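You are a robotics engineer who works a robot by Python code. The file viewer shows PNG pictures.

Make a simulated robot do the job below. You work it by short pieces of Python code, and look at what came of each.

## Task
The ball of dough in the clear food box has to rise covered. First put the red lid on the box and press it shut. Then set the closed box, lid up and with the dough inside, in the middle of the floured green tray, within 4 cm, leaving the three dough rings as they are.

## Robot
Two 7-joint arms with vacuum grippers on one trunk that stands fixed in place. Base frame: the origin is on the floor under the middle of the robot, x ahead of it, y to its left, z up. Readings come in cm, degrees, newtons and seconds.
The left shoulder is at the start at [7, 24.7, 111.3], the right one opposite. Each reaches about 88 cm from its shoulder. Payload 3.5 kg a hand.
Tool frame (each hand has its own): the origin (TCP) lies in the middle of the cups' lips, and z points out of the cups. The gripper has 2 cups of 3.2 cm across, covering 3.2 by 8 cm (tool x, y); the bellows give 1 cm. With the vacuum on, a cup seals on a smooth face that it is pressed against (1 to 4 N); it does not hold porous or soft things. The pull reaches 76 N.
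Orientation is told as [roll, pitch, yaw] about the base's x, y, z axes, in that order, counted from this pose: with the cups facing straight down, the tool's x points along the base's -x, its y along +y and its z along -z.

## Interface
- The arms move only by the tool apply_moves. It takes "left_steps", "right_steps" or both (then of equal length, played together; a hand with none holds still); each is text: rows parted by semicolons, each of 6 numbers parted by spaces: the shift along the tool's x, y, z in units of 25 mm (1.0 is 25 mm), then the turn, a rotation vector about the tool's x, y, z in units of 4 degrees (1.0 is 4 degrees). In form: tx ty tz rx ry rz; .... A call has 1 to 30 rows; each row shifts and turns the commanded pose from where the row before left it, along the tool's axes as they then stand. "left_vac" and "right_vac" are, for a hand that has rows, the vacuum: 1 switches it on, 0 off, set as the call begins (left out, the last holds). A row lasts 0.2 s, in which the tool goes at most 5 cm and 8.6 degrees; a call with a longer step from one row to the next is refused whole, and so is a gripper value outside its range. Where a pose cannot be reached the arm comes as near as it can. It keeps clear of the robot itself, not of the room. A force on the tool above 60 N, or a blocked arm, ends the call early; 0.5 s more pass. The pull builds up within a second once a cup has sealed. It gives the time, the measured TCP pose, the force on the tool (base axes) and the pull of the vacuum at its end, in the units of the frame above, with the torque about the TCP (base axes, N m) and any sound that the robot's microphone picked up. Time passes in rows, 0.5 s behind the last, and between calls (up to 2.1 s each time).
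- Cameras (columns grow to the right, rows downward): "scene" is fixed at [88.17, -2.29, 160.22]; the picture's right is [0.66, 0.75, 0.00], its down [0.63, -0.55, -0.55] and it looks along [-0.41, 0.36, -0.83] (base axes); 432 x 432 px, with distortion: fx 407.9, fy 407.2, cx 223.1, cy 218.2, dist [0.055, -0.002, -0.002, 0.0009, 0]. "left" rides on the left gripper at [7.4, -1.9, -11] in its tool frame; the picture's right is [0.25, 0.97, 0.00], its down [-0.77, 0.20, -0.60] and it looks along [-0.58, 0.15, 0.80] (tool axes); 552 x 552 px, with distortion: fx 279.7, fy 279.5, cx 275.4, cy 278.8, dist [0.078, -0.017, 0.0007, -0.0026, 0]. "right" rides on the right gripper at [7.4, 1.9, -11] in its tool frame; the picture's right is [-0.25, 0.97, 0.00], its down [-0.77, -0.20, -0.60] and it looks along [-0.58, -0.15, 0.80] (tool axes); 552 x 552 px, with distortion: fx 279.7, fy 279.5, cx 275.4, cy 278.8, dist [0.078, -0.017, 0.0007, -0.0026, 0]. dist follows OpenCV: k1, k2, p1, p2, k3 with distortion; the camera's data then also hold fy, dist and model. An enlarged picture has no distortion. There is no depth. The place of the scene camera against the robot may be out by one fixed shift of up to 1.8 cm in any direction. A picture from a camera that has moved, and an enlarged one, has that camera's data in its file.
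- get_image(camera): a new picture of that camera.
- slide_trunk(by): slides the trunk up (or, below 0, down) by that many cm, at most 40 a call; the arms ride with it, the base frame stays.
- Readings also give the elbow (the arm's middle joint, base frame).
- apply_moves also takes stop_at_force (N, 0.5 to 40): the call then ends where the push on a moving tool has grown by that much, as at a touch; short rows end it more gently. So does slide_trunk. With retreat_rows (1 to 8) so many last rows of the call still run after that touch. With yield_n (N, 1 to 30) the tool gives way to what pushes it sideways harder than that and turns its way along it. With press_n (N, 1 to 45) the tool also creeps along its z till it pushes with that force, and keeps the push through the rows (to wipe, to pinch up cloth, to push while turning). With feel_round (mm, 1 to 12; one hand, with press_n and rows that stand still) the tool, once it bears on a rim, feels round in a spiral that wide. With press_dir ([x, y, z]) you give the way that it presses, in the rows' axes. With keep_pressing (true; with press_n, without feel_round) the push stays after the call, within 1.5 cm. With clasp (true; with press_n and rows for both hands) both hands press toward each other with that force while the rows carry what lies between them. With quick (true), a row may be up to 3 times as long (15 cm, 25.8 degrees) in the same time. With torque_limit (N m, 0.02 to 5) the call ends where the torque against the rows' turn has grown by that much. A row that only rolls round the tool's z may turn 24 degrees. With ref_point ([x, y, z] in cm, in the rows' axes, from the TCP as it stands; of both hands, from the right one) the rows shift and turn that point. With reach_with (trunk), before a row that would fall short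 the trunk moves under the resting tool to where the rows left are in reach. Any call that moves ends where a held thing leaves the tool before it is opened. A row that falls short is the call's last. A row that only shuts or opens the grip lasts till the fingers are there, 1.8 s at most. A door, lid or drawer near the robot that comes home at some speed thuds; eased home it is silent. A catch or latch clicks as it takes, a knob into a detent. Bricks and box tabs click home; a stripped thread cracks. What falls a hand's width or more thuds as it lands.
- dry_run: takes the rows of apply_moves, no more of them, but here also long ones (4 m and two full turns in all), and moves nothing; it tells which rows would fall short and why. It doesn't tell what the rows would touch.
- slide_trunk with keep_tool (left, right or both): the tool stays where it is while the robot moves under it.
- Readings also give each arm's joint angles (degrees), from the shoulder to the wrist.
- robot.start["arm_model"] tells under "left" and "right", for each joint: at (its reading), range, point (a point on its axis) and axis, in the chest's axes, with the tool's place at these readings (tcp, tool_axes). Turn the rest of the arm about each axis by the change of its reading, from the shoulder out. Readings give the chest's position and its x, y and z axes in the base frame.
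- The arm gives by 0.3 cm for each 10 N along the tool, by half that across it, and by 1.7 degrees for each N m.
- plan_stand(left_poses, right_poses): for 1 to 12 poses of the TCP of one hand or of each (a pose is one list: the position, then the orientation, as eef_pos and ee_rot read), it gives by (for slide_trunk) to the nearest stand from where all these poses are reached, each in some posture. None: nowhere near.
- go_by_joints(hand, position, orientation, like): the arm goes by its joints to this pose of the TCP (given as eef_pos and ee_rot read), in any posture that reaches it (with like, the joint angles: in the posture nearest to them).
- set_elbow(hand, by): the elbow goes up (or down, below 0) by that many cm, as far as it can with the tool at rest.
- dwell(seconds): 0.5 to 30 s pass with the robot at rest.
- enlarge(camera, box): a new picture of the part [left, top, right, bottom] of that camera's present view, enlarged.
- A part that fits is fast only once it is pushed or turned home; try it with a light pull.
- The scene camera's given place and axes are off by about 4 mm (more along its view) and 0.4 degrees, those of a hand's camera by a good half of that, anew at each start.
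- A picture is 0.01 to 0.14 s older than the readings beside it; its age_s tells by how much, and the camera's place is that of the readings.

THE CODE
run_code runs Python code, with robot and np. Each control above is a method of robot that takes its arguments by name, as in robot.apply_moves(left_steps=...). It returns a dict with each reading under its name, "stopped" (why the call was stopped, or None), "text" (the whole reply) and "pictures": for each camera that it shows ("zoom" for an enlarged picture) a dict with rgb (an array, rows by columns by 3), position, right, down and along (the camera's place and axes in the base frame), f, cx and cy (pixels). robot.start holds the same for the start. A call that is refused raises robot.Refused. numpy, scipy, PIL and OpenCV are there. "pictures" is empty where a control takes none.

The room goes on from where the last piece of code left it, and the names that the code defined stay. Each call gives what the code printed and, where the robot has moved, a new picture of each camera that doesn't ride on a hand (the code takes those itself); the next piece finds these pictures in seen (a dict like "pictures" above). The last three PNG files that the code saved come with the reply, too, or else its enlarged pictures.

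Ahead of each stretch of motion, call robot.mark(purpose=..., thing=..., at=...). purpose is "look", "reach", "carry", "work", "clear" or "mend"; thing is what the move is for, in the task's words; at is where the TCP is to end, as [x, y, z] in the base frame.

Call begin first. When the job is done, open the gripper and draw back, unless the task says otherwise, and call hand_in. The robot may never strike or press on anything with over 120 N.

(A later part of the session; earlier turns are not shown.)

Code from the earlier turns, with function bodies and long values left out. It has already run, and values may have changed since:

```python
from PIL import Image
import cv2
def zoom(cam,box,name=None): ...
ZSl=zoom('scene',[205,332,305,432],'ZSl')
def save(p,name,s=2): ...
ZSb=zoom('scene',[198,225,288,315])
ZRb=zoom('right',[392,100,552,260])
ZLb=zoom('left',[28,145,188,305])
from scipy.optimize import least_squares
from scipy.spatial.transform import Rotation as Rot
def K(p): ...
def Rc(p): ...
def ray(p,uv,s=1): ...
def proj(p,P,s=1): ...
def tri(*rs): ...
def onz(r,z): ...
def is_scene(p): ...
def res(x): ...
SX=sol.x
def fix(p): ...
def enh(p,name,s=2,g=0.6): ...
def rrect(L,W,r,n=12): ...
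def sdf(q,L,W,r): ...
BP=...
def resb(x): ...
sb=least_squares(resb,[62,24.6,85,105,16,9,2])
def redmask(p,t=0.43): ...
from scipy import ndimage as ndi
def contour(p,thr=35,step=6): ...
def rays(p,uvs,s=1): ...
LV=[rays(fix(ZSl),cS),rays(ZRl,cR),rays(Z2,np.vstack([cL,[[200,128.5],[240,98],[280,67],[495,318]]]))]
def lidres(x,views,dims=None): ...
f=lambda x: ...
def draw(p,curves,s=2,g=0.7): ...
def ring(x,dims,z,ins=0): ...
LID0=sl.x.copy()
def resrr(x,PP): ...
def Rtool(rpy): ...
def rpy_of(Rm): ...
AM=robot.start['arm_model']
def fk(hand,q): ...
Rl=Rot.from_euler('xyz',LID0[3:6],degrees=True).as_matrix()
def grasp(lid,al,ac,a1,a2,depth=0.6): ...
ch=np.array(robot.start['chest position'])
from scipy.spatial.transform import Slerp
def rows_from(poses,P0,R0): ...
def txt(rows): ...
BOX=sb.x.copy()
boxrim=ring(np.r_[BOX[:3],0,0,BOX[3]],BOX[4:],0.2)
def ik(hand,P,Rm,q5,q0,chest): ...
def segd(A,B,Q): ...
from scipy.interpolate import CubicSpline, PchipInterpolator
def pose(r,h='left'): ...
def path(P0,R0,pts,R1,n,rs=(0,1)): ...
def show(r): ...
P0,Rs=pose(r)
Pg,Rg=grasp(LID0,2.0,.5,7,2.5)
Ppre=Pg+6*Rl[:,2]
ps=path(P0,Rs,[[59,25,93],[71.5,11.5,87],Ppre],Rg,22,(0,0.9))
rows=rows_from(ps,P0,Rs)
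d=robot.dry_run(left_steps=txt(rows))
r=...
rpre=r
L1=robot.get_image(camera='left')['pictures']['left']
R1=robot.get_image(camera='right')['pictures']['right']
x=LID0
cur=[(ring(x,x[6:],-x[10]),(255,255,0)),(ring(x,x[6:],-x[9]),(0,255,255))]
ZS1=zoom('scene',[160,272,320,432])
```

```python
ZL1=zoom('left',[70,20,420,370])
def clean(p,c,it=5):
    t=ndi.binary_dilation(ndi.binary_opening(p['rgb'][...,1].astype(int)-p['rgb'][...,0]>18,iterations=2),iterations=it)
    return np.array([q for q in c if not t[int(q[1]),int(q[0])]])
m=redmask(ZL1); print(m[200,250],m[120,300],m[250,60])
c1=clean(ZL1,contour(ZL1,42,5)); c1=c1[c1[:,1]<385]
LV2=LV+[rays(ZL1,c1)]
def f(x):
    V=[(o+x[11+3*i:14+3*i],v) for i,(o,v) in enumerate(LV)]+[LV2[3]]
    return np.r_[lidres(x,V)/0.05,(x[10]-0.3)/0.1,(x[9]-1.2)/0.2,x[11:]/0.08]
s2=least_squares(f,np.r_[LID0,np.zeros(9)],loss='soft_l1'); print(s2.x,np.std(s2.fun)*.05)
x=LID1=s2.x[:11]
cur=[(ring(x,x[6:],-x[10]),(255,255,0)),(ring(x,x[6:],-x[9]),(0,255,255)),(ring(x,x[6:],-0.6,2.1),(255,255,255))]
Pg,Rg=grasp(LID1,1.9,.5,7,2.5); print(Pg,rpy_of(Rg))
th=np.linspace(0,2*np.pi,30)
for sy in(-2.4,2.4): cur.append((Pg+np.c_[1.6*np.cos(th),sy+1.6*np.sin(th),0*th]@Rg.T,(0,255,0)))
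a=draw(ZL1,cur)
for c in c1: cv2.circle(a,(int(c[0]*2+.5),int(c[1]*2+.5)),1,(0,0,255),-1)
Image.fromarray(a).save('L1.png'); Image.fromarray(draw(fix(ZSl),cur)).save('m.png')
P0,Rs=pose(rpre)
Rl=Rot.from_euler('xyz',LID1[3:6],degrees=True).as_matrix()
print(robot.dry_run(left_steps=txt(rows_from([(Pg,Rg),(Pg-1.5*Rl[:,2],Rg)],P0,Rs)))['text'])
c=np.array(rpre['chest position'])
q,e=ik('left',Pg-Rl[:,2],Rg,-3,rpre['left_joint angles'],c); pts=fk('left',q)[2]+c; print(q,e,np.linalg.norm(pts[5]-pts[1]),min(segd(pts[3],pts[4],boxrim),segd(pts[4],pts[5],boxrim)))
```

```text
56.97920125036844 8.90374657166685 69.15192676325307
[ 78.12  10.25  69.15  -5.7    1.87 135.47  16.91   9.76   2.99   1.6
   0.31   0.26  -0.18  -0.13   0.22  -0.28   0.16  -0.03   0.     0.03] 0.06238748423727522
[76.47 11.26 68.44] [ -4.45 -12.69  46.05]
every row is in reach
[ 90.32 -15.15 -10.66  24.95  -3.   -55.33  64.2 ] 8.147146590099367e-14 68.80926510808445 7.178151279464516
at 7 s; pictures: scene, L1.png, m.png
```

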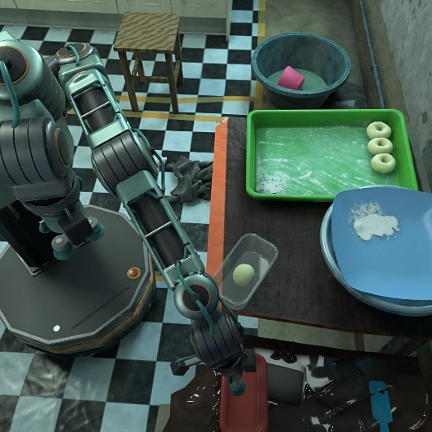

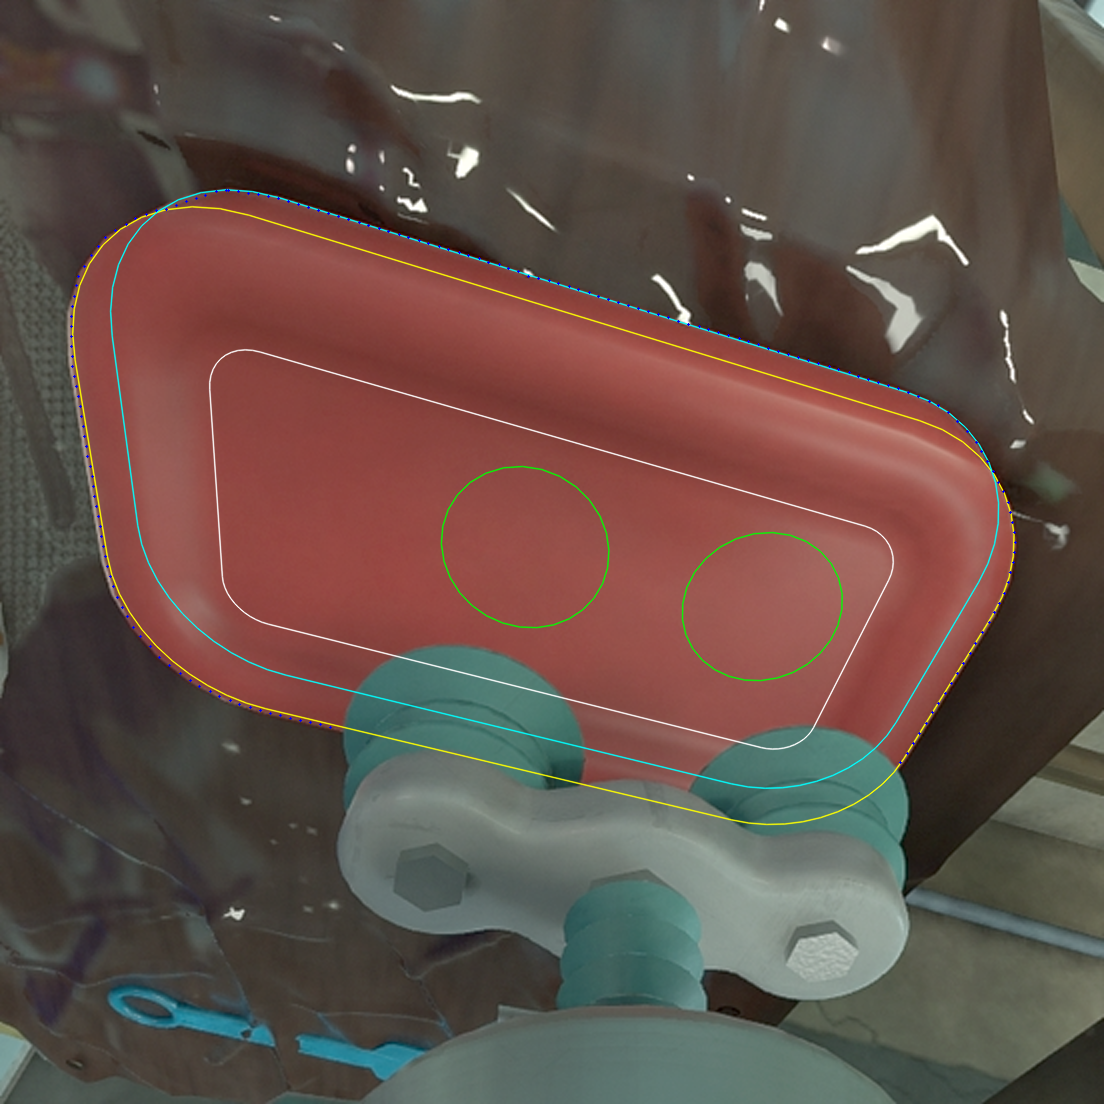

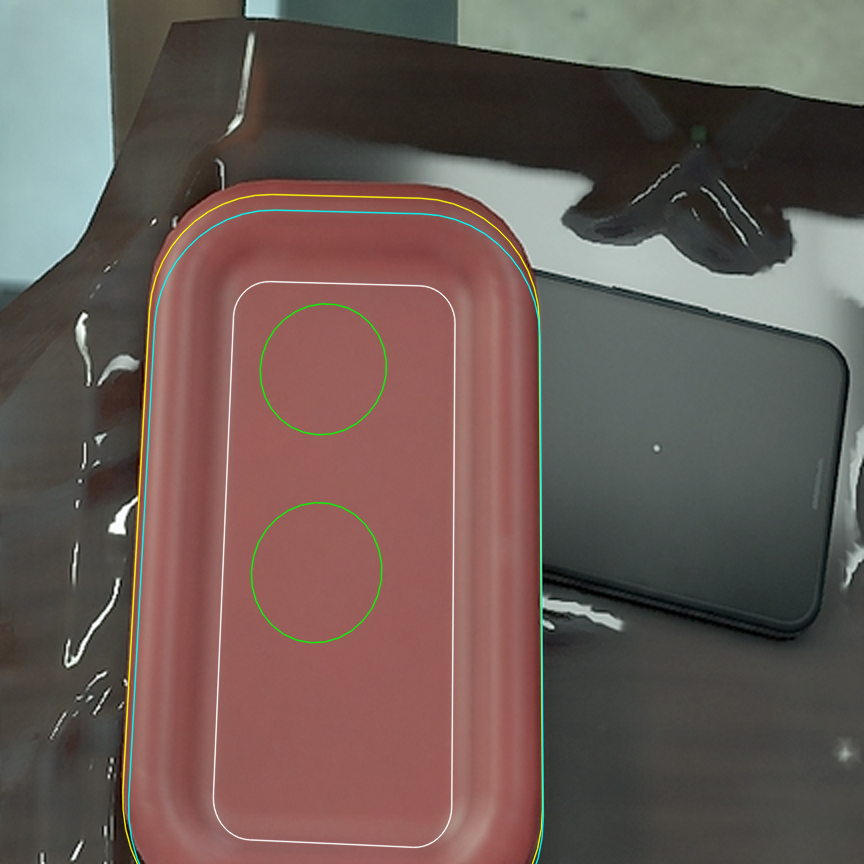

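```python
n=Rl[:,2]
ps=[]
A=Pg+1.2*n
sl_=Slerp([0,1],Rot.from_matrix([Rs,Rg]))
for s in np.arange(1,11)/10: ps.append((P0+(A-P0)*s,sl_(s).as_matrix()))
for k in range(1,14): ps.append((A-0.2*k*n,Rg))
robot.mark(purpose='reach',thing='red lid',at=[float(v) for v in Pg])
r=robot.apply_moves(left_steps=txt(rows_from(ps,P0,Rs)),left_vac=1,stop_at_force=3.5); show(r); print(r['stopped'])
L2=robot.get_image(camera='left')['pictures']['left']
Image.fromarray(draw(L2,cur[:3])).save('L2.png')
```

```text
t: 11.2
left_eef_pos: [76.48, 11.29, 68.33]
left_ee_rot: [-4.1, -12.8, 45.9]
left_force: [0.6, -0.7, 0.2]
left_moment: [-0.02, 0.03, 0.05]
left_pull: 75.7
left_joint angles: [92.2, -15.5, -11.2, 27.5, -4.3, -54.9, 65.2]
left_elbow: [41.64, 15.56, 98.17]
right_eef_pos: [51.0, 0.45, 107.38]
right_ee_rot: [0.0, 0.0, 0.1]
right_joint angles: [145.7, -11.4, 53.0, 62.5, 83.0, -69.2, -31.6]
right_elbow: [28.05, -14.77, 127.48]
left joints allow a turn about the tool's z of: [260.0, -130.0]
trunk travel left (down, up): [-49.5, 34.5]
chest position: [-0.01, 0.07, 99.75]
stopped in row 18 (left hand): the force on the tool changed by as much as was asked; the commanded pose now lies on the row's line, as far along as the tool got
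stopped in row 18 (left hand): the force on the tool changed by as much as was asked; the commanded pose now lies on the row's line, as far along as the tool got
at 11 s; pictures: scene, L2.png
```

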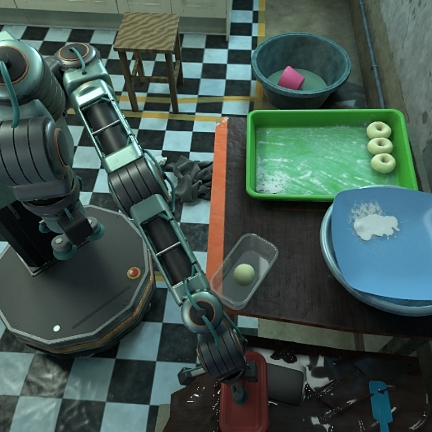

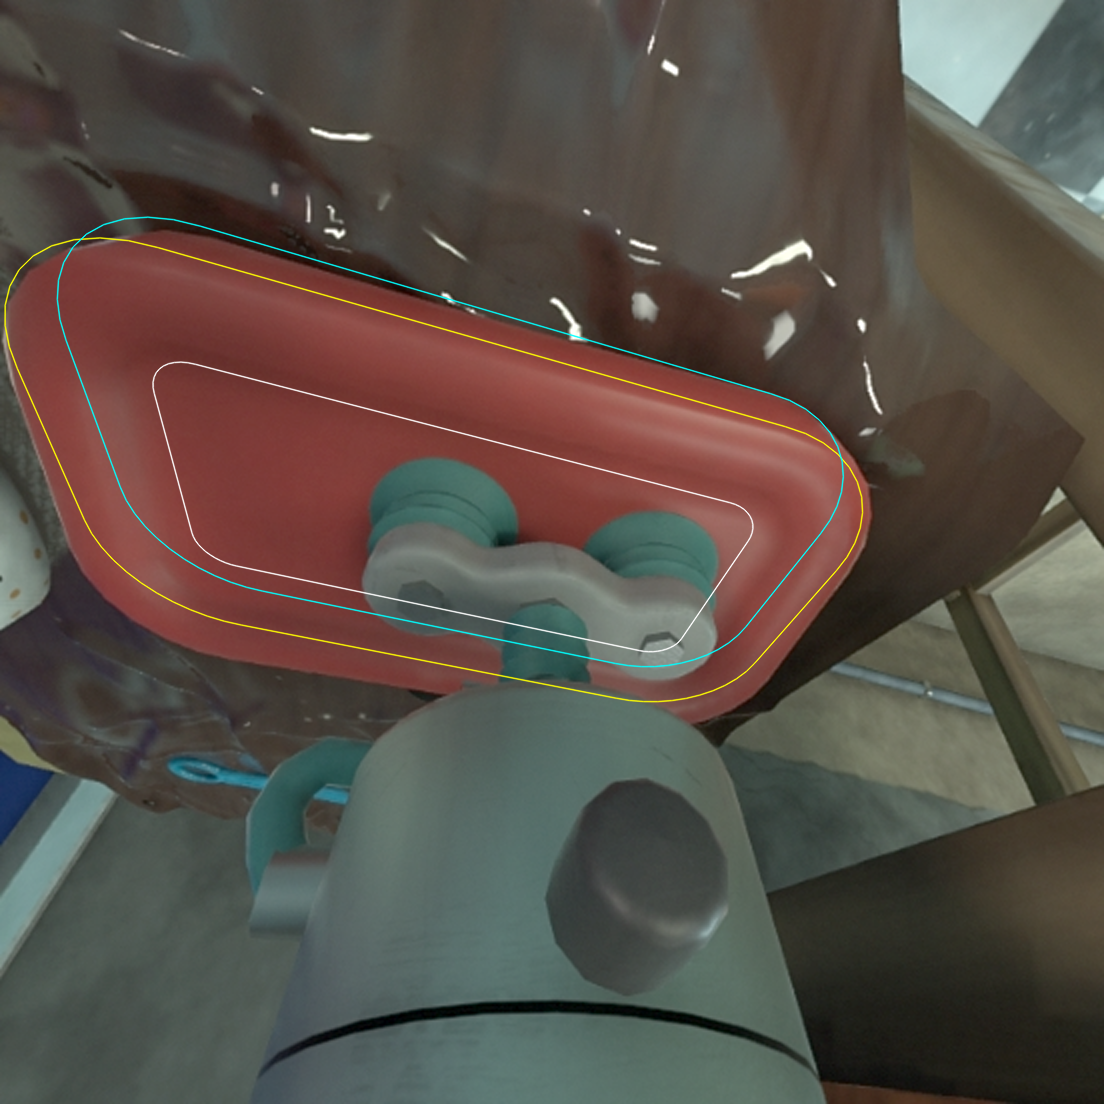

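```python
rg_=r
P0,Rs=pose(r)
def lid_contour_hand(p,thr=42):
    c=clean(p,contour(p,thr,4),4)
    return np.array([q for q in c if not (195<q[0]<365 and q[1]>290)])
c2=lid_contour_hand(L2)
DIM=LID1[6:11]
s3=least_squares(lambda x:lidres(x,[rays(L2,c2)],DIM)/0.05,LID1[:6],loss='soft_l1'); print(s3.x,np.std(s3.fun)*.05)
Rl2=Rot.from_euler('xyz',s3.x[3:6],degrees=True).as_matrix()
off=Rs.T@(s3.x[:3]-P0); print(off,(Rs.T@Rl2).round(3).tolist())
Rh=Rtool([0,0,BOX[3]-90]); Ph=np.r_[BOX[:2],88.5]-Rh@np.r_[off[:2],0]; print(Ph)
ps=path(P0,Rs,[[75.8,11.0,76],[74.3,11.8,85],[70,15.5,90],[64.5,22.3,90],Ph],Rh,22,(0.06,0.75))
rows=rows_from(ps,P0,Rs); print(np.linalg.norm(rows[:,:3],axis=1).max()*2.5,np.linalg.norm(rows[:,3:],axis=1).max()*4)
lidpts=np.vstack([(ring(s3.x,DIM,z)-P0)@Rs for z in (0,-2)])
for P,Rm in ps:
    Q=P+lidpts@Rm.T
    de=(Q[:,:2]-[61.18,13.98])@[0.676,-0.737]
    dt=np.hypot(np.maximum(de,0),np.maximum(Q[:,2]-78.7,0)).min()
    db=np.linalg.norm(Q[:,None]-boxrim[None],axis=2).min()
    print(P,round(dt,1),round(db,1))
print(robot.dry_run(left_steps=txt(rows))['text'])
```

```text
[ 77.93  10.36  69.45 -11.61   2.77 135.97] 1.2241340431097705
[-0.58 -1.76 -0.89] [[0.012, 1.0, -0.021], [1.0, -0.012, -0.024], [-0.025, -0.02, -0.999]]
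[60.97 26.23 88.5 ]
3.1238634411356845 3.4004049888614083
[76.47 11.27 68.53] 5.4 16.1
[76.43 11.22 69.11] 5.5 15.5
[76.37 11.15 70.08] 5.5 14.6
[76.27 11.08 71.4 ] 5.5 13.4
[76.12 11.03 73.04] 5.5 11.9
[75.92 11.   74.98] 5.4 10.2
[75.66 11.02 77.19] 5.2 8.1
[75.36 11.14 79.71] 4.9 5.8
[74.95 11.4  82.34] 5.0 3.7
[74.37 11.76 84.77] 6.1 2.7
[73.26 12.57 87.13] 7.6 1.8
[71.52 14.06 89.25] 9.5 3.4
[69.79 15.72 90.  ] 10.3 4.5
[68.2  17.57 90.  ] 10.3 5.6
[66.67 19.56 90.  ] 10.2 6.3
[65.25 21.39 90.  ] 10.2 5.1
[64.01 22.87 89.95] 10.1 4.4
[62.95 24.07 89.61] 9.7 3.8
[62.1  25.01 89.17] 9.2 3.3
[61.48 25.69 88.8 ] 8.8 2.8
[61.1  26.1  88.57] 8.5 2.5
[60.97 26.23 88.5 ] 8.5 2.4
every row is in reach
at 11 s; pictures: scene
```

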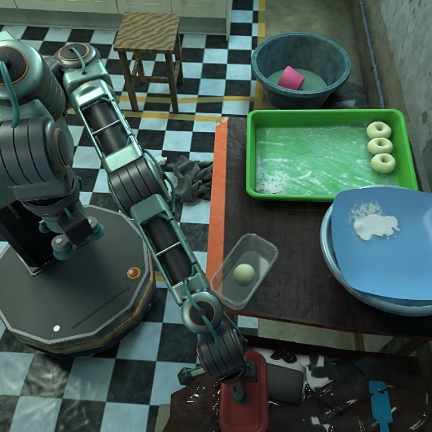

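```python
ps=path(P0,Rs,[[76.0,10.8,76],[75.3,11.0,86],[70.5,15.0,91],[64.5,22.3,90.3],Ph],Rh,20,(0.2,0.9))
rows=rows_from(ps,P0,Rs); print(np.linalg.norm(rows[:,:3],axis=1).max()*2.5,np.linalg.norm(rows[:,3:],axis=1).max()*4)
print([round(np.linalg.norm((P+lidpts@Rm.T)[:,None]-boxrim[None],axis=2).min(),1) for P,Rm in ps])
d=robot.dry_run(left_steps=txt(rows)); print(d['text'])
if d['text'].startswith('every'):
    robot.mark(purpose='carry',thing='red lid',at=[float(v) for v in Ph])
    r=robot.apply_moves(left_steps=txt(rows)); show(r)
    L3=robot.get_image(camera='left')['pictures']['left']; enh(L3,'L3',2,0.7)
    ZS3=zoom('scene',[198,225,288,315]); enh(ZS3,'ZS3',2,0.7)
    ZR3=zoom('right',[392,120,552,280]); enh(ZR3,'ZR3',2,0.7)
```

```text
3.701199100543104 3.6843760721615193
[np.float64(16.0), np.float64(15.3), np.float64(14.2), np.float64(12.6), np.float64(10.8), np.float64(8.7), np.float64(6.4), np.float64(4.5), np.float64(4.0), np.float64(3.4), np.float64(4.4), np.float64(5.2), np.float64(6.0), np.float64(6.5), np.float64(5.1), np.float64(4.2), np.float64(3.5), np.float64(3.0), np.float64(2.6), np.float64(2.4)]
every row is in reach
t: 15.6
left_eef_pos: [60.89, 26.37, 88.5]
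left_ee_rot: [-0.2, 0.1, 15.3]
left_force: [-0.6, 0.4, -1.1]
left_moment: [0.03, 0.01, 0.02]
left_pull: 75.3
left_joint angles: [136.8, -9.0, -20.9, 85.0, -33.7, -50.2, 32.4]
left_elbow: [33.6, 20.16, 123.53]
right_eef_pos: [51.01, 0.45, 107.38]
right_ee_rot: [0.0, 0.0, 0.1]
right_joint angles: [145.7, -11.4, 53.0, 62.6, 83.0, -69.2, -31.6]
right_elbow: [28.05, -14.77, 127.48]
left joints allow a turn about the tool's z of: [150.0, -200.0]
trunk travel left (down, up): [-49.5, 34.5]
chest position: [-0.0, 0.06, 99.76]
at 16 s; pictures: scene, L3.png, ZS3.png, ZR3.png
```

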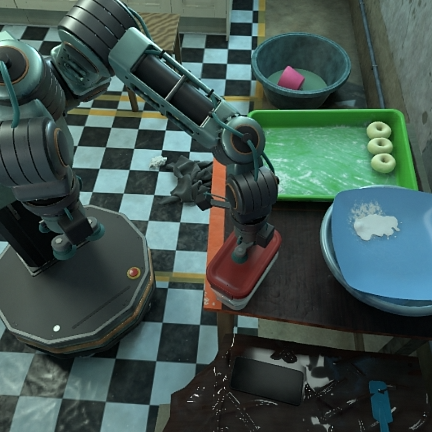

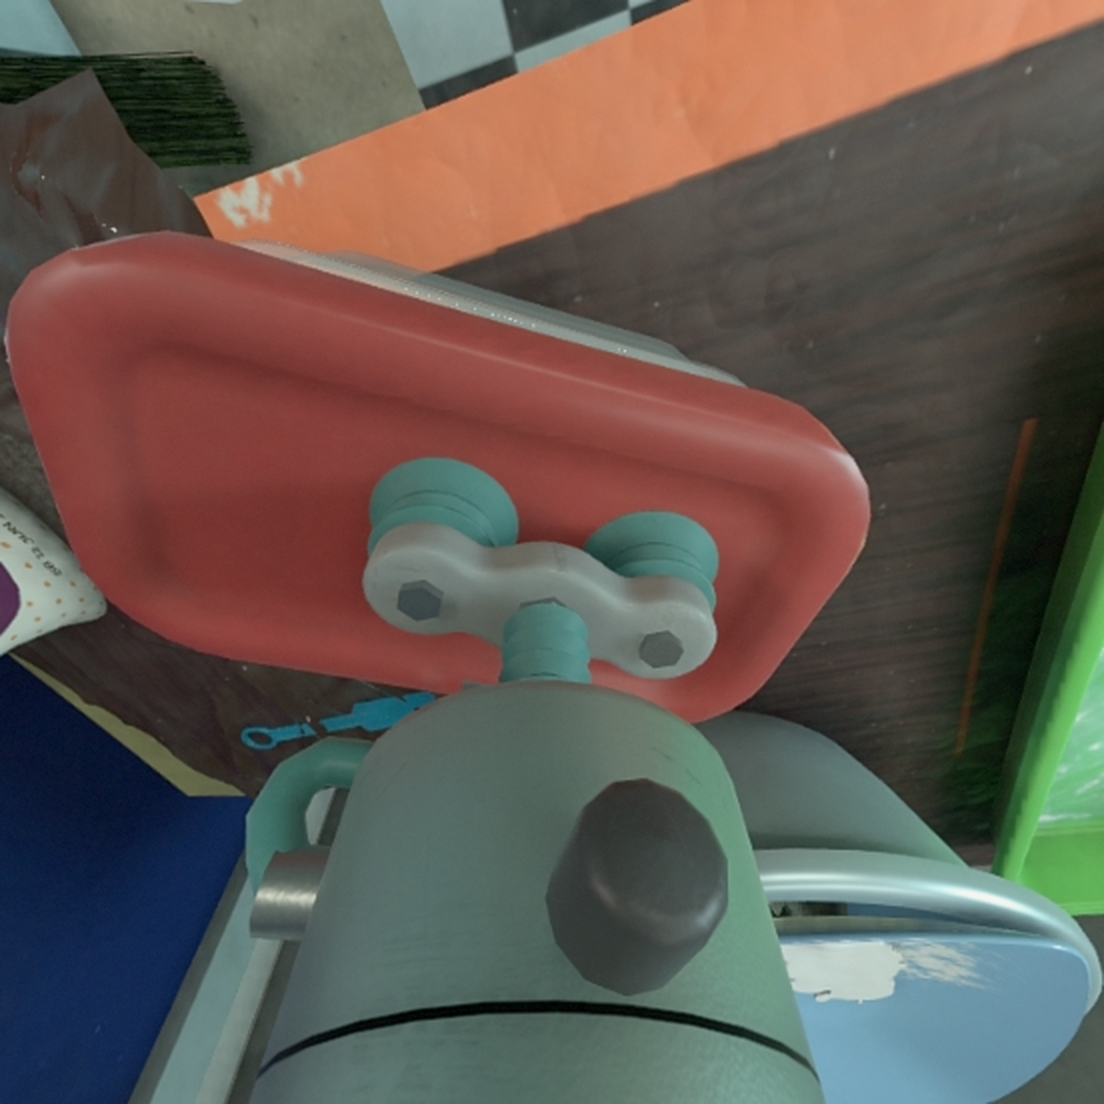

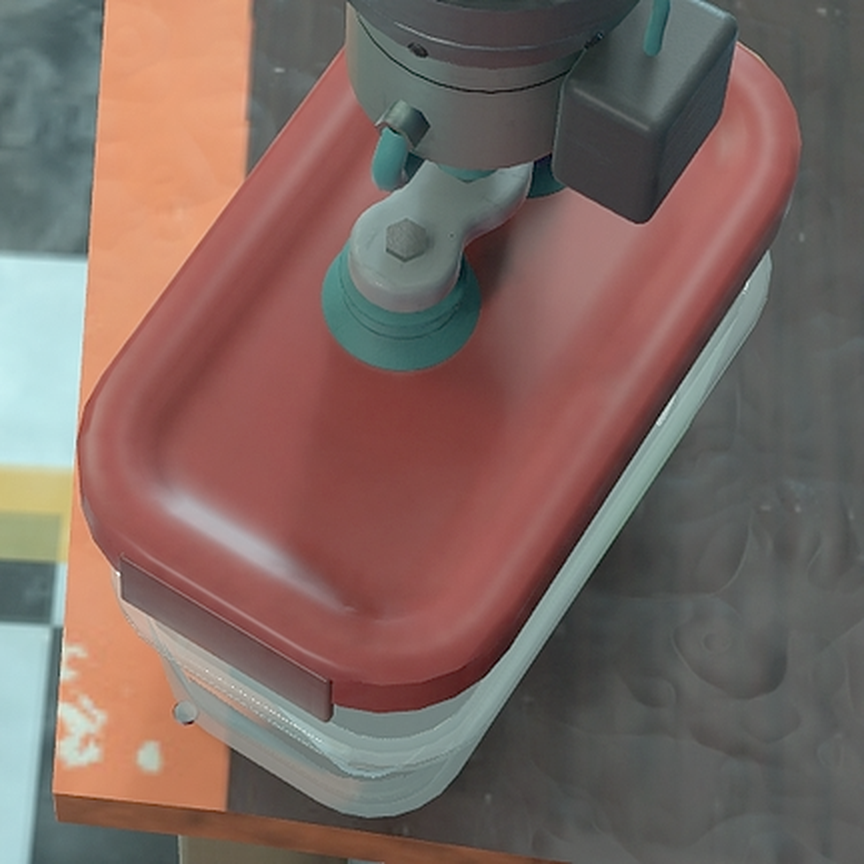

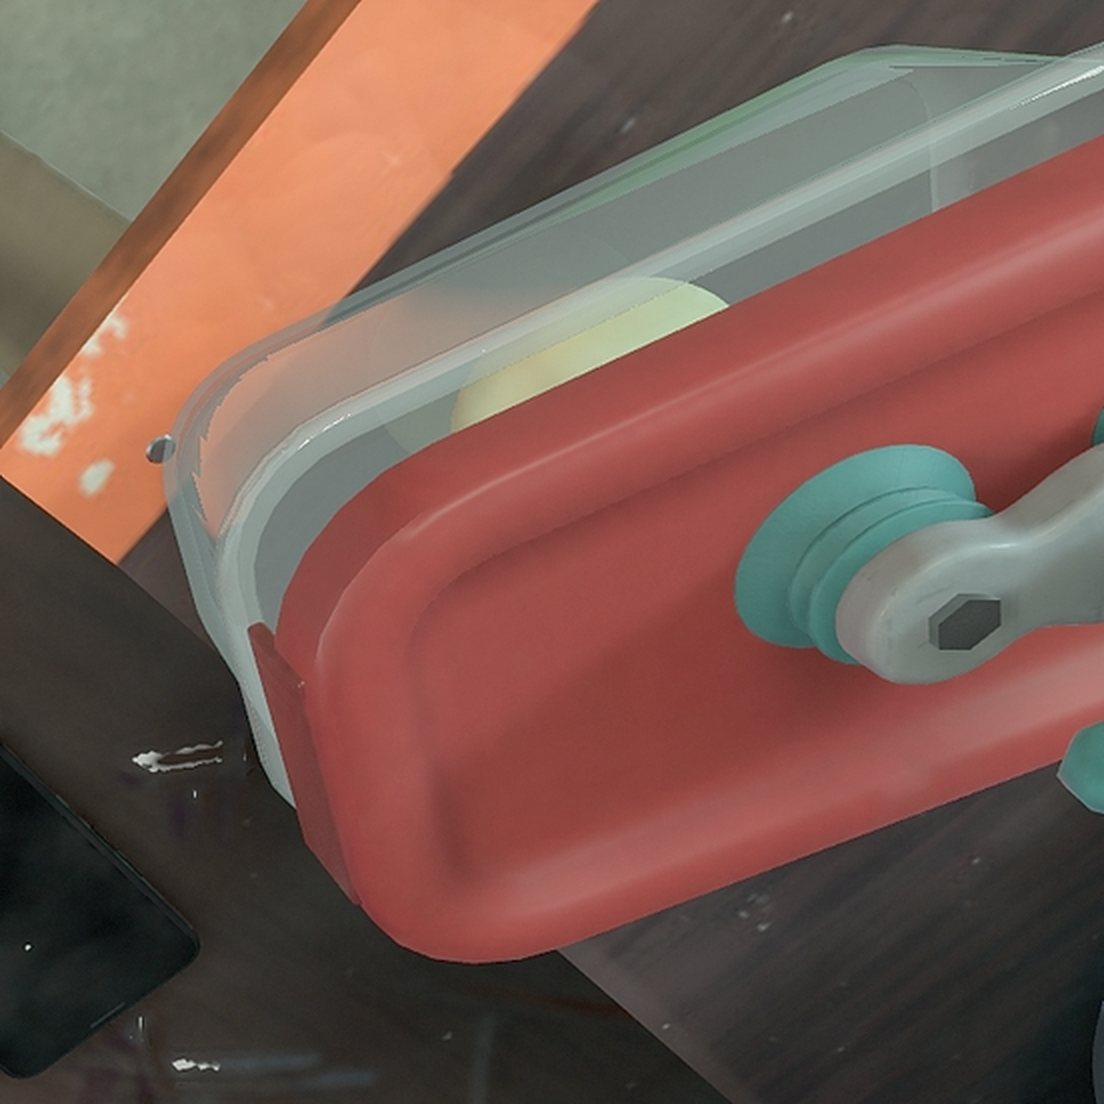

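```python
rh=r
ZS3b=zoom('scene',[193,210,293,310])
# lid silhouette points (2x pictures), tabs left out
lS=[(340,52),(300,106),(240,188),(180,270),(120,352),(92,395),(78,440),(80,490),(92,535),(110,565),(350,710),(400,711),(450,697),(485,672),(510,642),(560,566),(620,476),(680,386),(740,295),(775,240),(795,190),(801,145),(793,102),(772,68),(745,44)]
lR=[(1095,137),(900,227),(728,307),(600,366),(452,434),(410,456),(370,484),(330,523),(298,567),(282,603),(370,918),(400,943),(440,959),(490,963),(545,953),(700,897),(850,843),(1000,788),(1055,767)]
def snap(p,uvs,s=2,w=3.0):
    # move points to the strongest colour edge along the local gradient
    a=cv2.GaussianBlur(p['rgb'].astype(np.float32),(0,0),0.7); m=a[...,0]/(a.sum(2)+1); ms=cv2.GaussianBlur(m,(0,0),2.0)
    gy,gx=np.gradient(ms); out=[]
    for uv in uvs:
        q=(np.array(uv,float)+.5)/s-.5; i,j=int(round(q[1])),int(round(q[0]))
        g=np.array([gx[i,j],gy[i,j]]); g/=np.linalg.norm(g)+1e-9
        t=np.arange(-w,w+.01,.1); X=q+t[:,None]*g
        pr=np.array([ndi.map_coordinates(a[...,k],[X[:,1],X[:,0]],order=3,mode='nearest') for k in range(3)])
        e=np.linalg.norm(np.gradient(pr,axis=1),axis=0); out.append(X[e.argmax()])
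    return np.array(out)
sS=snap(ZS3,lS,w=2); sR=snap(ZR3,lR,w=2)
print(np.abs((sS+.5)*2-.5-lS).max(1),np.abs((sR+.5)*2-.5-lR).max(1))
lL=[(170,231),(120,237),(70,250),(35,270),(12,300),(30,430),(55,503),(80,570),(120,618),(160,640),(200,653),(300,671),(420,690),(715,716),(750,698),(790,648),(830,594),(862,545),(870,505),(858,465),(835,436),(800,407),(770,393),(700,377),(600,349),(500,320),(400,293),(300,265),(240,247)]
sL=snap(L3,lL,w=2)
V3=[rays(fix(ZS3),sS),rays(ZR3,sR),rays(L3,sL)]
def f(x):
    V=[V3[0],V3[1],(V3[2][0]+x[11:14],V3[2][1])]
    return np.r_[lidres(x,V)/0.03,(x[10]-0.3)/0.15,(x[9]-1.4)/0.3,x[11:]/0.2]
s4=least_squares(f,np.r_[62,24.7,89.3,0,0,105,DIM,0,0,0],loss='soft_l1'); print(s4.x,np.std(s4.fun)*.03); print(s4.fun*.03)
# registration of the right camera then and now, and of the left one
for nm,a,b in [('screw',(ZRb,(156,583),2),(ZR3,(160,449),2)),('tape',(ZRb,(110,699),2),(ZR3,(116,565),2)),('corner',(ZLb,(140,321),2),(L3,(194,198),2))]:
    print(nm,onz(ray(*a),78.65),onz(ray(*b),78.65))
def rect(p,c,yaw,z,ppc=55,Lx=20,Wy=12,g=0.7):
    u=(np.arange(Lx*ppc)-Lx*ppc/2)/ppc; v=-(np.arange(Wy*ppc)-Wy*ppc/2)/ppc
    U,V=np.meshgrid(u,v); cs,sn=np.cos(np.radians(yaw)),np.sin(np.radians(yaw))
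    P=np.c_[c[0]+cs*U.ravel()-sn*V.ravel(),c[1]+sn*U.ravel()+cs*V.ravel(),np.full(U.size,z)]
    uv=proj(p,P).astype(np.float32).reshape(*U.shape,2)
    a=cv2.remap(p['rgb'],uv[...,0],uv[...,1],cv2.INTER_CUBIC); return (255*(a/255.)**g).astype(np.uint8)
def ov(a,dims,col,ppc=55):
    q=rrect(*dims)*[1,-1]*ppc+[a.shape[1]/2,a.shape[0]/2]; cv2.polylines(a,[np.round(q*16).astype(np.int32)],True,col,1,cv2.LINE_AA,4); return a
for n_,p in (('a',fix(ZSb)),('b',ZRb),('c',ZLb)):
    Image.fromarray(ov(ov(rect(p,BOX,BOX[3],84.7),(16.9,9.7,3),(255,255,0)),(14.9,7.7,2),(255,255,0))).save(n_+'.png')
```

```text
[1.92 1.11 0.64 0.87 1.11 1.51 2.2  0.7  3.58 3.   2.17 0.4  1.29 2.01
 2.33 1.65 0.51 0.65 1.3  1.27 3.75 0.   1.61 1.57 1.47] [0.37 0.18 0.35 0.36 0.69 0.34 1.21 1.74 0.71 0.58 0.31 1.03 0.2  1.39
 1.32 1.66 3.8  3.79 3.36]
[ 61.72  24.54  89.64   0.31  -1.37 105.69  16.92   9.73   3.02   1.38
   0.14  -0.25  -0.09   0.28] 0.03794274419508684
[ 0.02  0.02  0.01  0.01  0.02 -0.01 -0.02 -0.05 -0.03 -0.06 -0.06 -0.03
 -0.01 -0.    0.    0.    0.    0.01  0.01  0.   -0.04  0.02  0.01  0.
  0.   -0.06 -0.04 -0.03 -0.02  0.   -0.    0.04  0.07  0.08  0.09  0.08
  0.07  0.05 -0.01 -0.07 -0.06 -0.05 -0.    0.17 -0.   -0.02 -0.02 -0.02
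 -0.01 -0.01 -0.02  0.03  0.06 -0.    0.01  0.02  0.   -0.06 -0.02 -0.01
  0.01  0.03 -0.   -0.01  0.01  0.01  0.01  0.01  0.01  0.    0.    0.01
  0.01 -0.03 -0.   -0.04 -0.01  0.04]
screw [61.6  17.35 78.65] [61.94 17.36 78.65]
tape [63.88 16.49 78.65] [64.25 16.53 78.65]
corner [61.23 13.96 78.65] [61.44 14.06 78.65]
at 16 s; pictures: a.png, b.png, c.png
```

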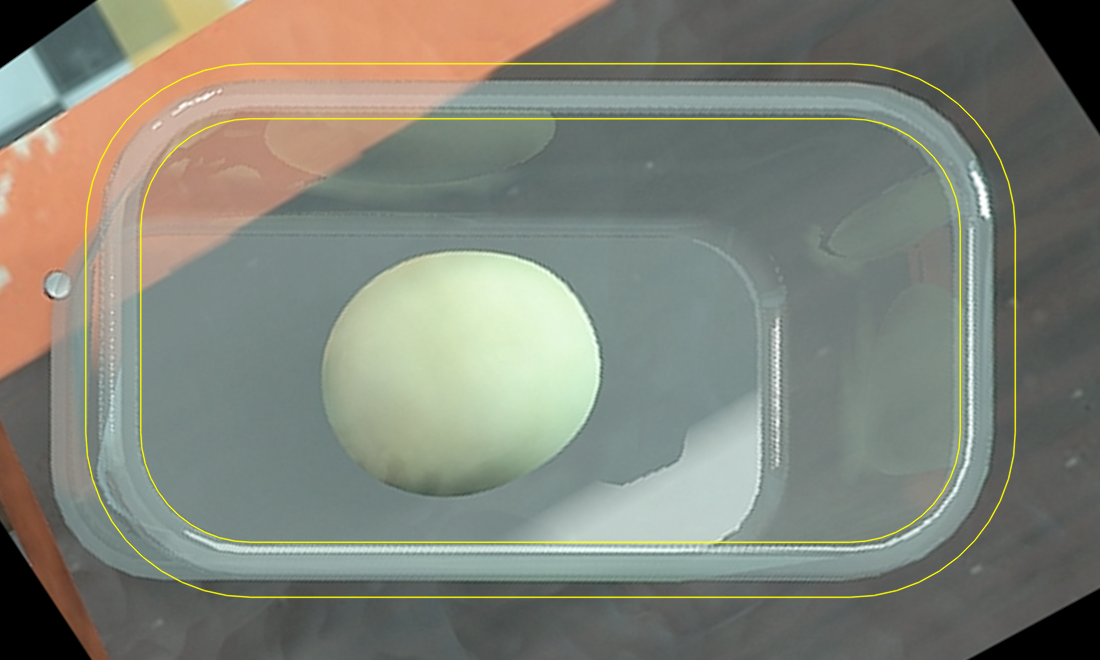

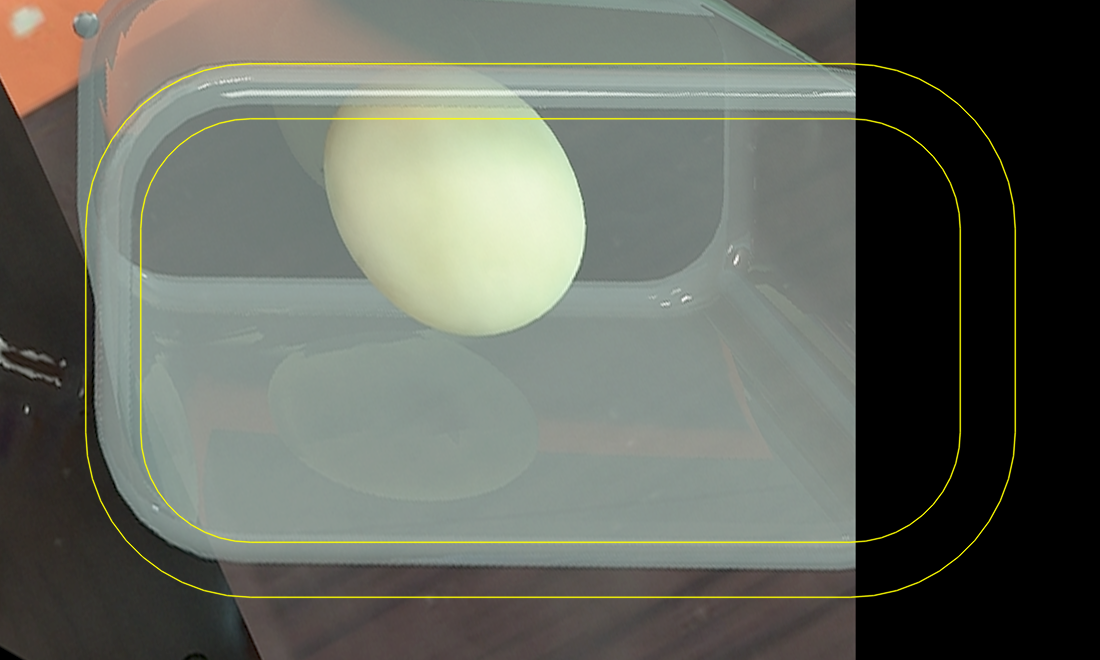

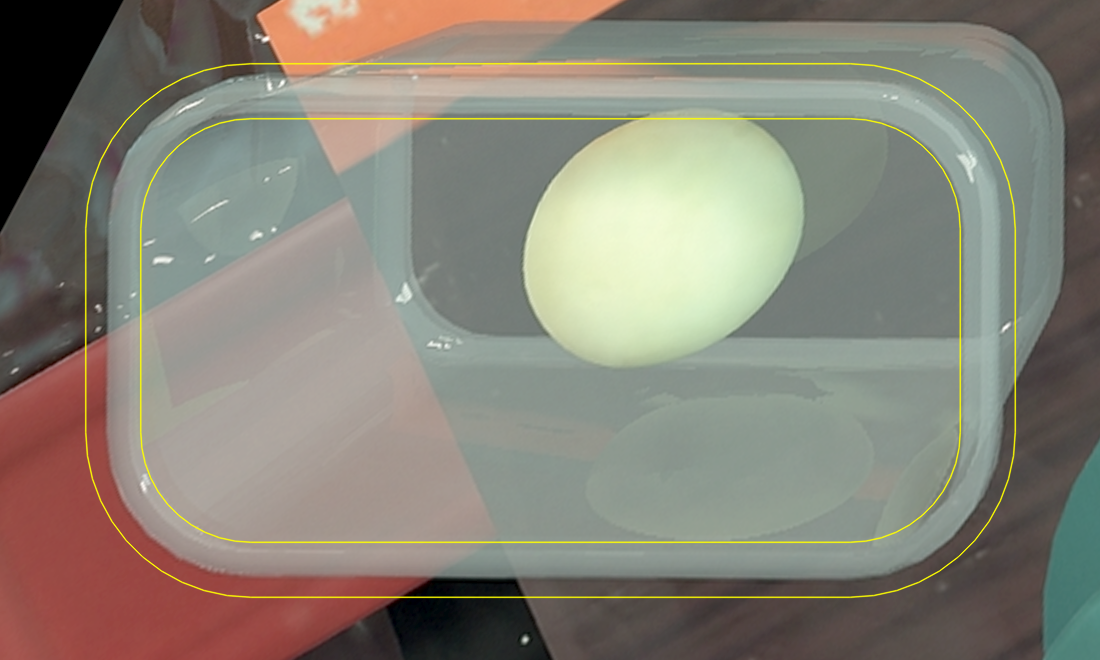

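```python
for nm,p,uvs in [('R0',ZRb,[(786,150),(625,258)]),('R3',ZR3,[(787,17),(628,125)]),('L0',ZLb,[(813,270),(695,295),(921,10)]),('S',fix(ZSb),[(384,85),(279,70)]),('L3',L3,[(831,153),(657,304),(1028,70)])]:
    print(nm,[onz(ray(p,uv,2),78.65)[:2] for uv in uvs])
ZL3=zoom('left',[85,40,235,190]); enh(ZL3,'a',2,0.7)
ZL4=zoom('left',[260,60,430,230]); enh(ZL4,'b',2,0.7)
print(ZL3['position'],L3['position'])
Image.fromarray(ov(rect(fix(ZS3b),s4.x,s4.x[5],s4.x[2]-.2),(16.9,9.7,3),(255,255,0))).save('c.png')
```

```text
R0 [array([56.39, 27.96]), array([57.55, 25.49])]
R3 [array([56.7 , 27.99]), array([57.88, 25.54])]
L0 [array([56.46, 27.95]), array([57.65, 25.51]), array([50.64, 30.02])]
S [array([52.57, 31.65]), array([50.55, 30.01])]
L3 [array([50.9 , 30.04]), array([56.64, 28.03]), array([47.14, 33.3 ])]
[54.26 22.5  99.55] [54.26 22.5  99.55]
at 16 s; pictures: a.png, b.png, c.png
```

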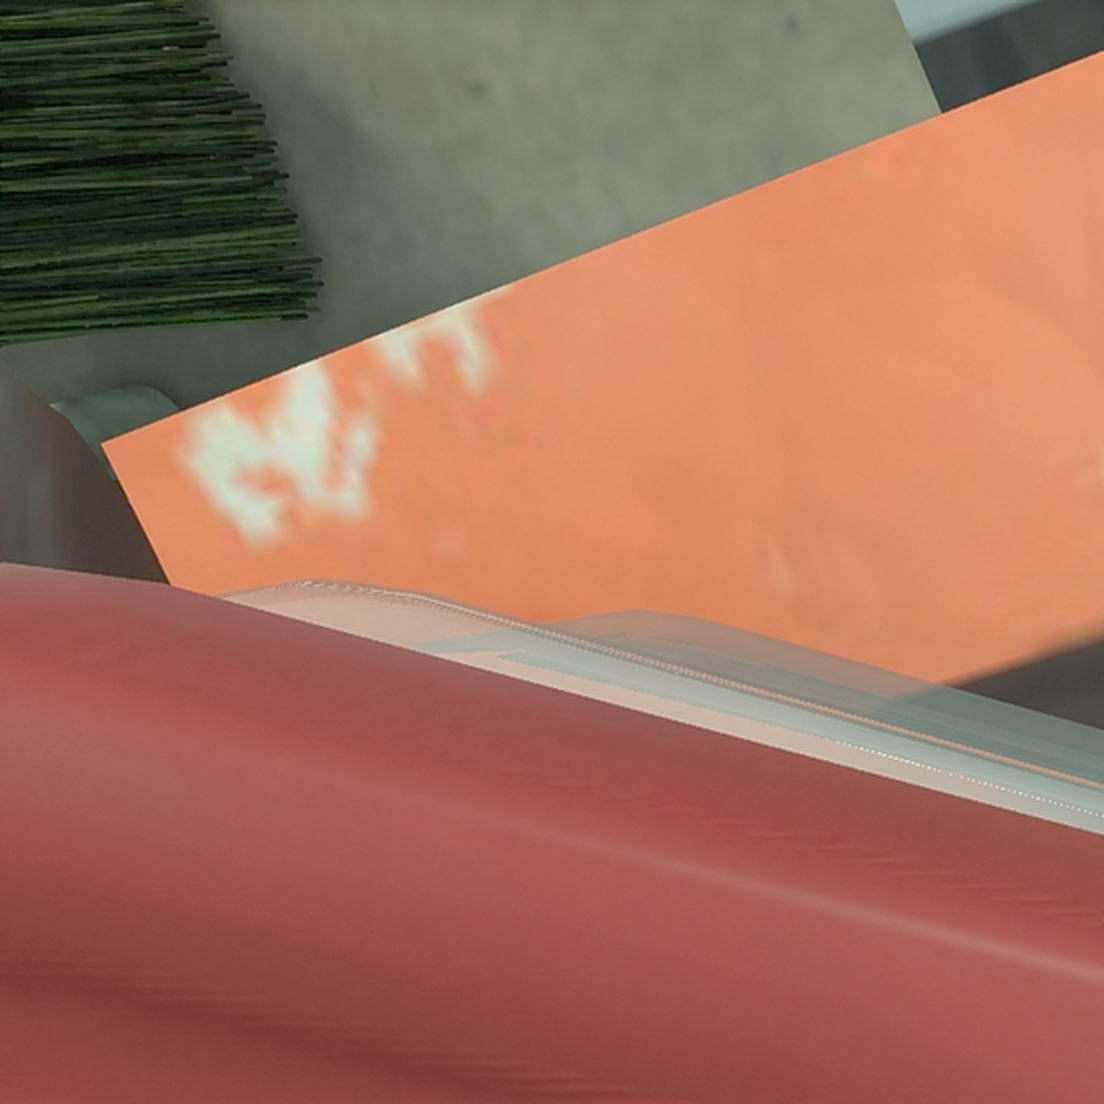

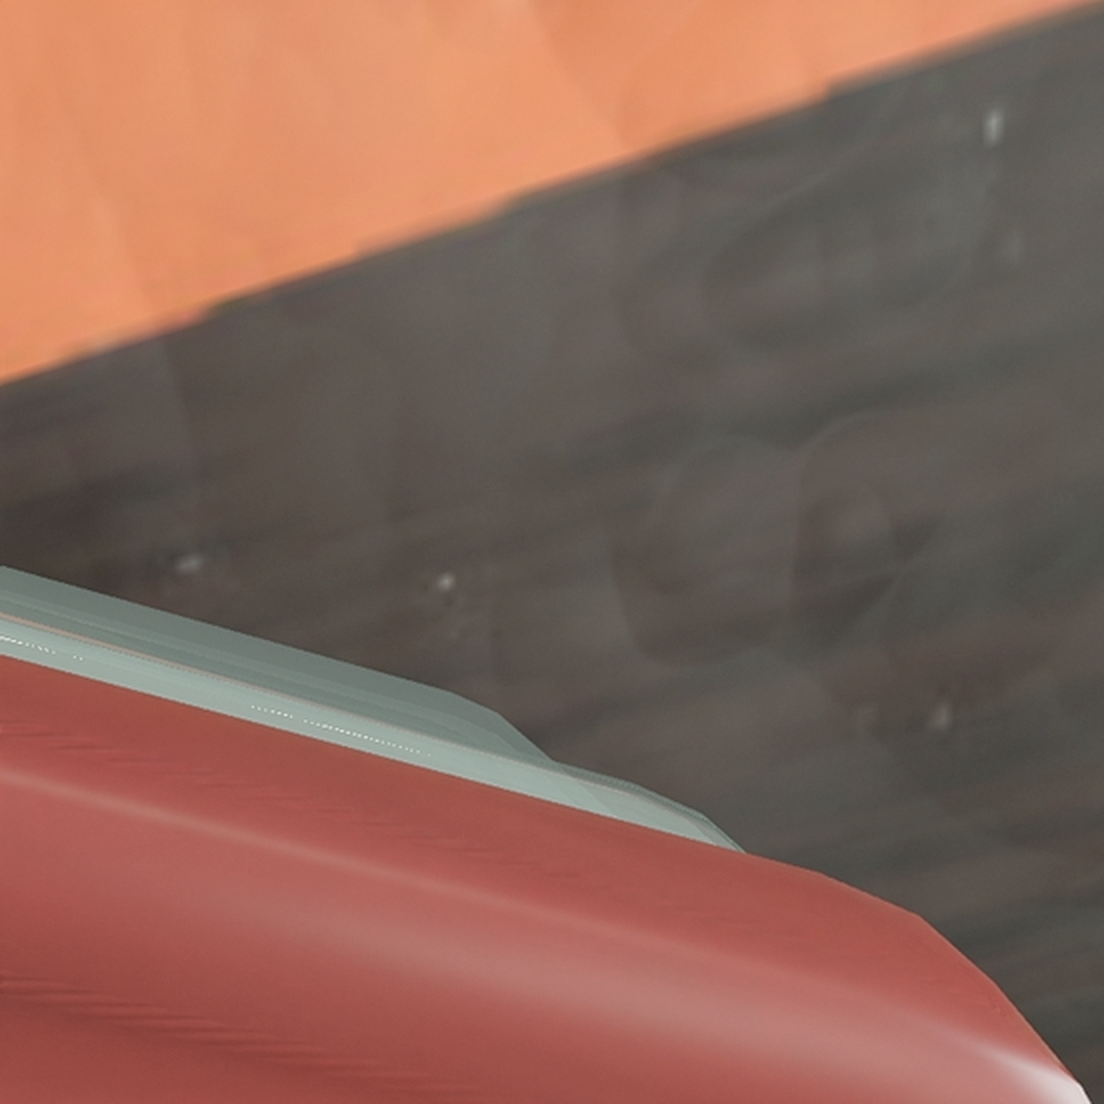

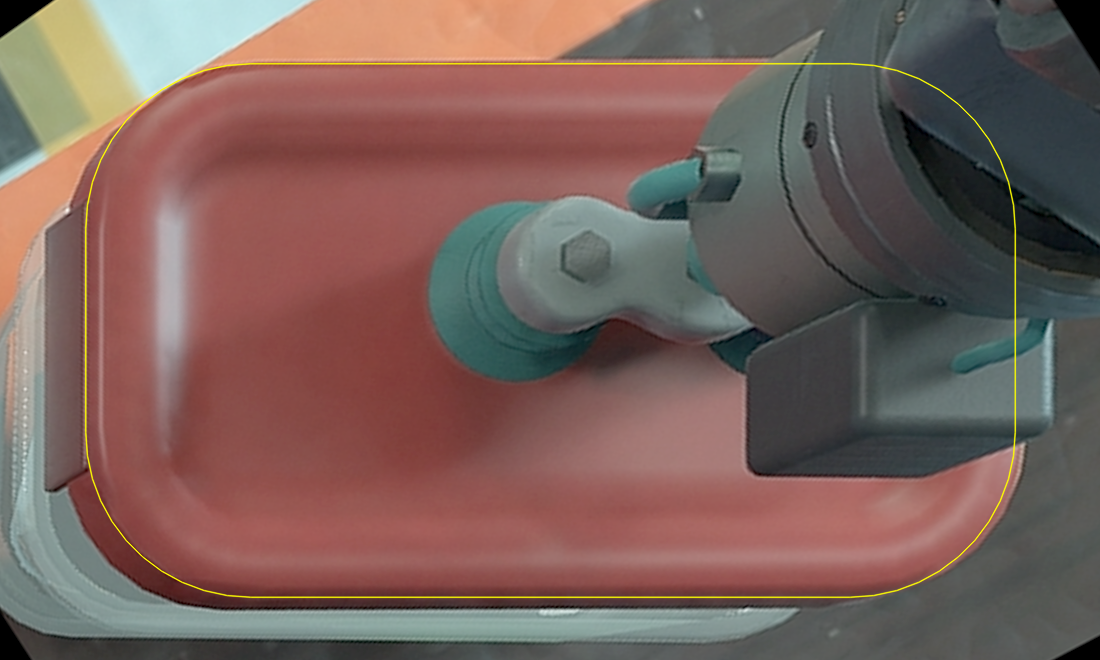

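```python
shots=['S','L0','R0','R3','L3']
FE={'corner':[('L0',ZLb,(140,321)),('S',ZSb,(53,793)),('L3',ZL3,(101,443))],
'tape':[('L0',ZLb,(288,466)),('R0',ZRb,(110,699)),('S',ZSb,(226,811)),('R3',ZR3,(115,565))],
'spot':[('R0',ZRb,(91,612)),('S',ZSb,(150,756)),('R3',ZR3,(96,478))],
'screw':[('R0',ZRb,(156,583)),('S',ZSb,(185,712)),('R3',ZR3,(160,449))],
's1':[('R0',ZRb,(786,150)),('R3',ZR3,(787,17)),('L0',ZLb,(813,270)),('L3',ZL4,(446,581))],
's2':[('R0',ZRb,(625,258)),('R3',ZR3,(628,125)),('L0',ZLb,(695,295)),('L3',ZL4,(189,564))],
's3':[('L0',ZLb,(921,10)),('S',ZSb,(279,70)),('L3',ZL4,(993,125))],
'*dough':[('L0',ZLb,(615,516)),('R0',ZRb,(606,544)),('S',ZSb,(438,480))],
'*dot':[('L0',ZLb,(613,828)),('R0',ZRb,(22,1082)),('S',ZS1,(653,603)),('R3',ZR3,(28,946))],
'*tab1':[('S',ZS3,(122,556)),('R3',ZR3,(301,684))],
'*tab2':[('S',ZS3,(330,682)),('R3',ZR3,(357,903))],
'*bolt':[('S',ZS3,(405,237)),('R3',ZR3,(966,625)),('L3',L3,(419,602))],
}
FR={k:[(s,)+ray(p,uv,2) for s,p,uv in v] for k,v in FE.items()}
BV=[('S',)+rays(ZSb,BP[0][1],2),('R0',)+rays(ZRb,BP[1][1],2),('L0',)+rays(ZLb,BP[2][1],2),
('L3',)+rays(ZL3,[(230,594),(322,577),(412,591),(530,621)],2),('L3',)+rays(ZL4,[(560,763),(635,783),(700,812),(740,848)],2),
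('R3',)+rays(ZR3,[(1100,42),(1065,57),(292,803),(272,786),(255,745)],2)]
LVs=[('S',)+rays(ZS3,sS),('R3',)+rays(ZR3,sR[:-1]),('L3',)+rays(L3,sL)]
def bundle(z,ret=False):
    cam={s:(z[6*i:6*i+3],Rot.from_rotvec(np.radians(z[6*i+3:6*i+6])).as_matrix()) for i,s in enumerate(shots)}
    T=lambda s,o,v:(o+cam[s][0],v@cam[s][1].T)
    zt=z[30]; b=z[31:39]; l=z[39:50]; out=[]
    for k,v in FR.items():
        rs=[T(*a) for a in v]; P,_=tri(*rs)
        for o,d in rs: out+=list(np.cross(P-o,d)/(0.06 if k[0]=='*' else 0.03))
        if k[0]!='*': out.append((P[2]-zt)/0.05)
    bx=np.r_[b[:3],0,0,b[3:8],0.1]
    rb=lidres(bx,[T(*a) for a in BV]); rl=lidres(l,[T(*a) for a in LVs])
    pri=np.r_[z[:3]/1.2,z[3:6]/0.3,np.concatenate([np.r_[z[6*i:6*i+3]/0.15,z[6*i+3:6*i+6]/0.22] for i in range(1,5)]),(b[7]-0.5)/0.2,(l[9]-1.4)/0.3,(l[10]-0.3)/0.2,((b[4]-b[5])-(l[6]-l[7]))/0.03]
    if ret: return np.array(out),rb,rl
    return np.r_[out,rb/0.03,rl/0.03,pri]
z0=np.r_[SX,np.zeros(24),78.65,62,24.68,84.8,105.26,16.3,9.1,2.7,0.5,s4.x[:11]]
sB=least_squares(bundle,z0,loss='soft_l1'); z=sB.x
print(z[:30].reshape(5,6)); print('table',z[30]); print('box',z[31:39]); print('lid',z[39:])
a,b,c=bundle(z,True); print(a.std(),b.std(),c.std())
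sd=np.sqrt(np.diag(np.linalg.inv(sB.jac.T@sB.jac))); print(sd[31:])
```

```text
[[-0.19 -1.85 -0.25  0.21  0.3  -0.2 ]
 [ 0.12  0.02 -0.12 -0.04  0.03  0.  ]
 [ 0.09  0.02  0.04 -0.12 -0.12  0.13]
 [-0.07  0.02  0.13 -0.18  0.09  0.2 ]
 [-0.15 -0.05 -0.05  0.02  0.01 -0.07]]
table 78.60147059660466
box [ 62.15  24.68  84.57 104.92  16.17   9.     2.62   0.48]
lid [ 61.83  24.61  89.33   0.68  -1.11 105.54  16.89   9.72   2.99   1.5
   0.13]
0.258499301268057 0.02868853029646659 0.013448805114354052
[0.15 0.11 0.17 0.16 0.09 0.06 0.06 0.08 0.15 0.1  0.18 0.37 0.17 0.16
 0.09 0.05 0.04 0.12 0.15]
at 16 s; pictures: none, as the robot has not moved
```

```python
BOX1=z[31:39].copy(); LID3=z[39:].copy(); ZB=z.copy()
P0,Rs=pose(rh)
Rl3=Rot.from_euler('xyz',LID3[3:6],degrees=True).as_matrix()
Rt=Rot.from_euler('xyz',[0.3,-0.3,BOX1[3]+0.1],degrees=True).as_matrix()
dR=Rt@Rl3.T; Rn=dR@Rs
def tcp_for(zl): return np.r_[BOX1[:2],zl]+dR@(P0-LID3[:3])
A=tcp_for(87.4); sl_=Slerp([0,1],Rot.from_matrix([Rs,Rn]))
ps=[(P0+(A-P0)*s,sl_(s).as_matrix()) for s in (.25,.5,.75,1)]
for zl in np.r_[87,86.6,np.arange(86.3,84.2,-0.25)]: ps.append((tcp_for(zl),Rn))
print(rpy_of(Rn),tcp_for(84.8))
robot.mark(purpose='carry',thing='red lid',at=[float(v) for v in tcp_for(84.8)])
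r=robot.apply_moves(left_steps=txt(rows_from(ps,P0,Rs)),stop_at_force=4); show(r)
L4=robot.get_image(camera='left')['pictures']['left']; enh(L4,'L4',2,0.7)
ZS4=zoom('scene',[198,225,288,315]); enh(ZS4,'ZS4',2,0.7)
ZR4=zoom('right',[392,120,552,280]); enh(ZR4,'ZR4',2,0.7)
```

```text
[-1.01 -0.29 14.78] [61.24 26.43 83.94]
t: 18.1
left_eef_pos: [61.32, 26.34, 85.21]
left_ee_rot: [-1.3, -0.5, 14.7]
left_force: [0.2, -0.1, -0.2]
left_moment: [-0.05, 0.04, 0.0]
left_pull: 75.2
left_joint angles: [133.6, -8.8, -20.9, 85.5, -32.7, -45.7, 30.9]
left_elbow: [34.52, 20.45, 122.02]
right_eef_pos: [51.0, 0.45, 107.38]
right_ee_rot: [0.0, 0.0, 0.1]
right_joint angles: [145.7, -11.4, 53.0, 62.5, 83.0, -69.2, -31.6]
right_elbow: [28.05, -14.77, 127.48]
left joints allow a turn about the tool's z of: [160.0, -200.0]
trunk travel left (down, up): [-49.5, 34.5]
chest position: [-0.01, 0.07, 99.75]
stopped in row 10 (left hand): the force on the tool changed by as much as was asked; the commanded pose now lies on the row's line, as far along as the tool got
at 18 s; pictures: scene, L4.png, ZS4.png, ZR4.png
```

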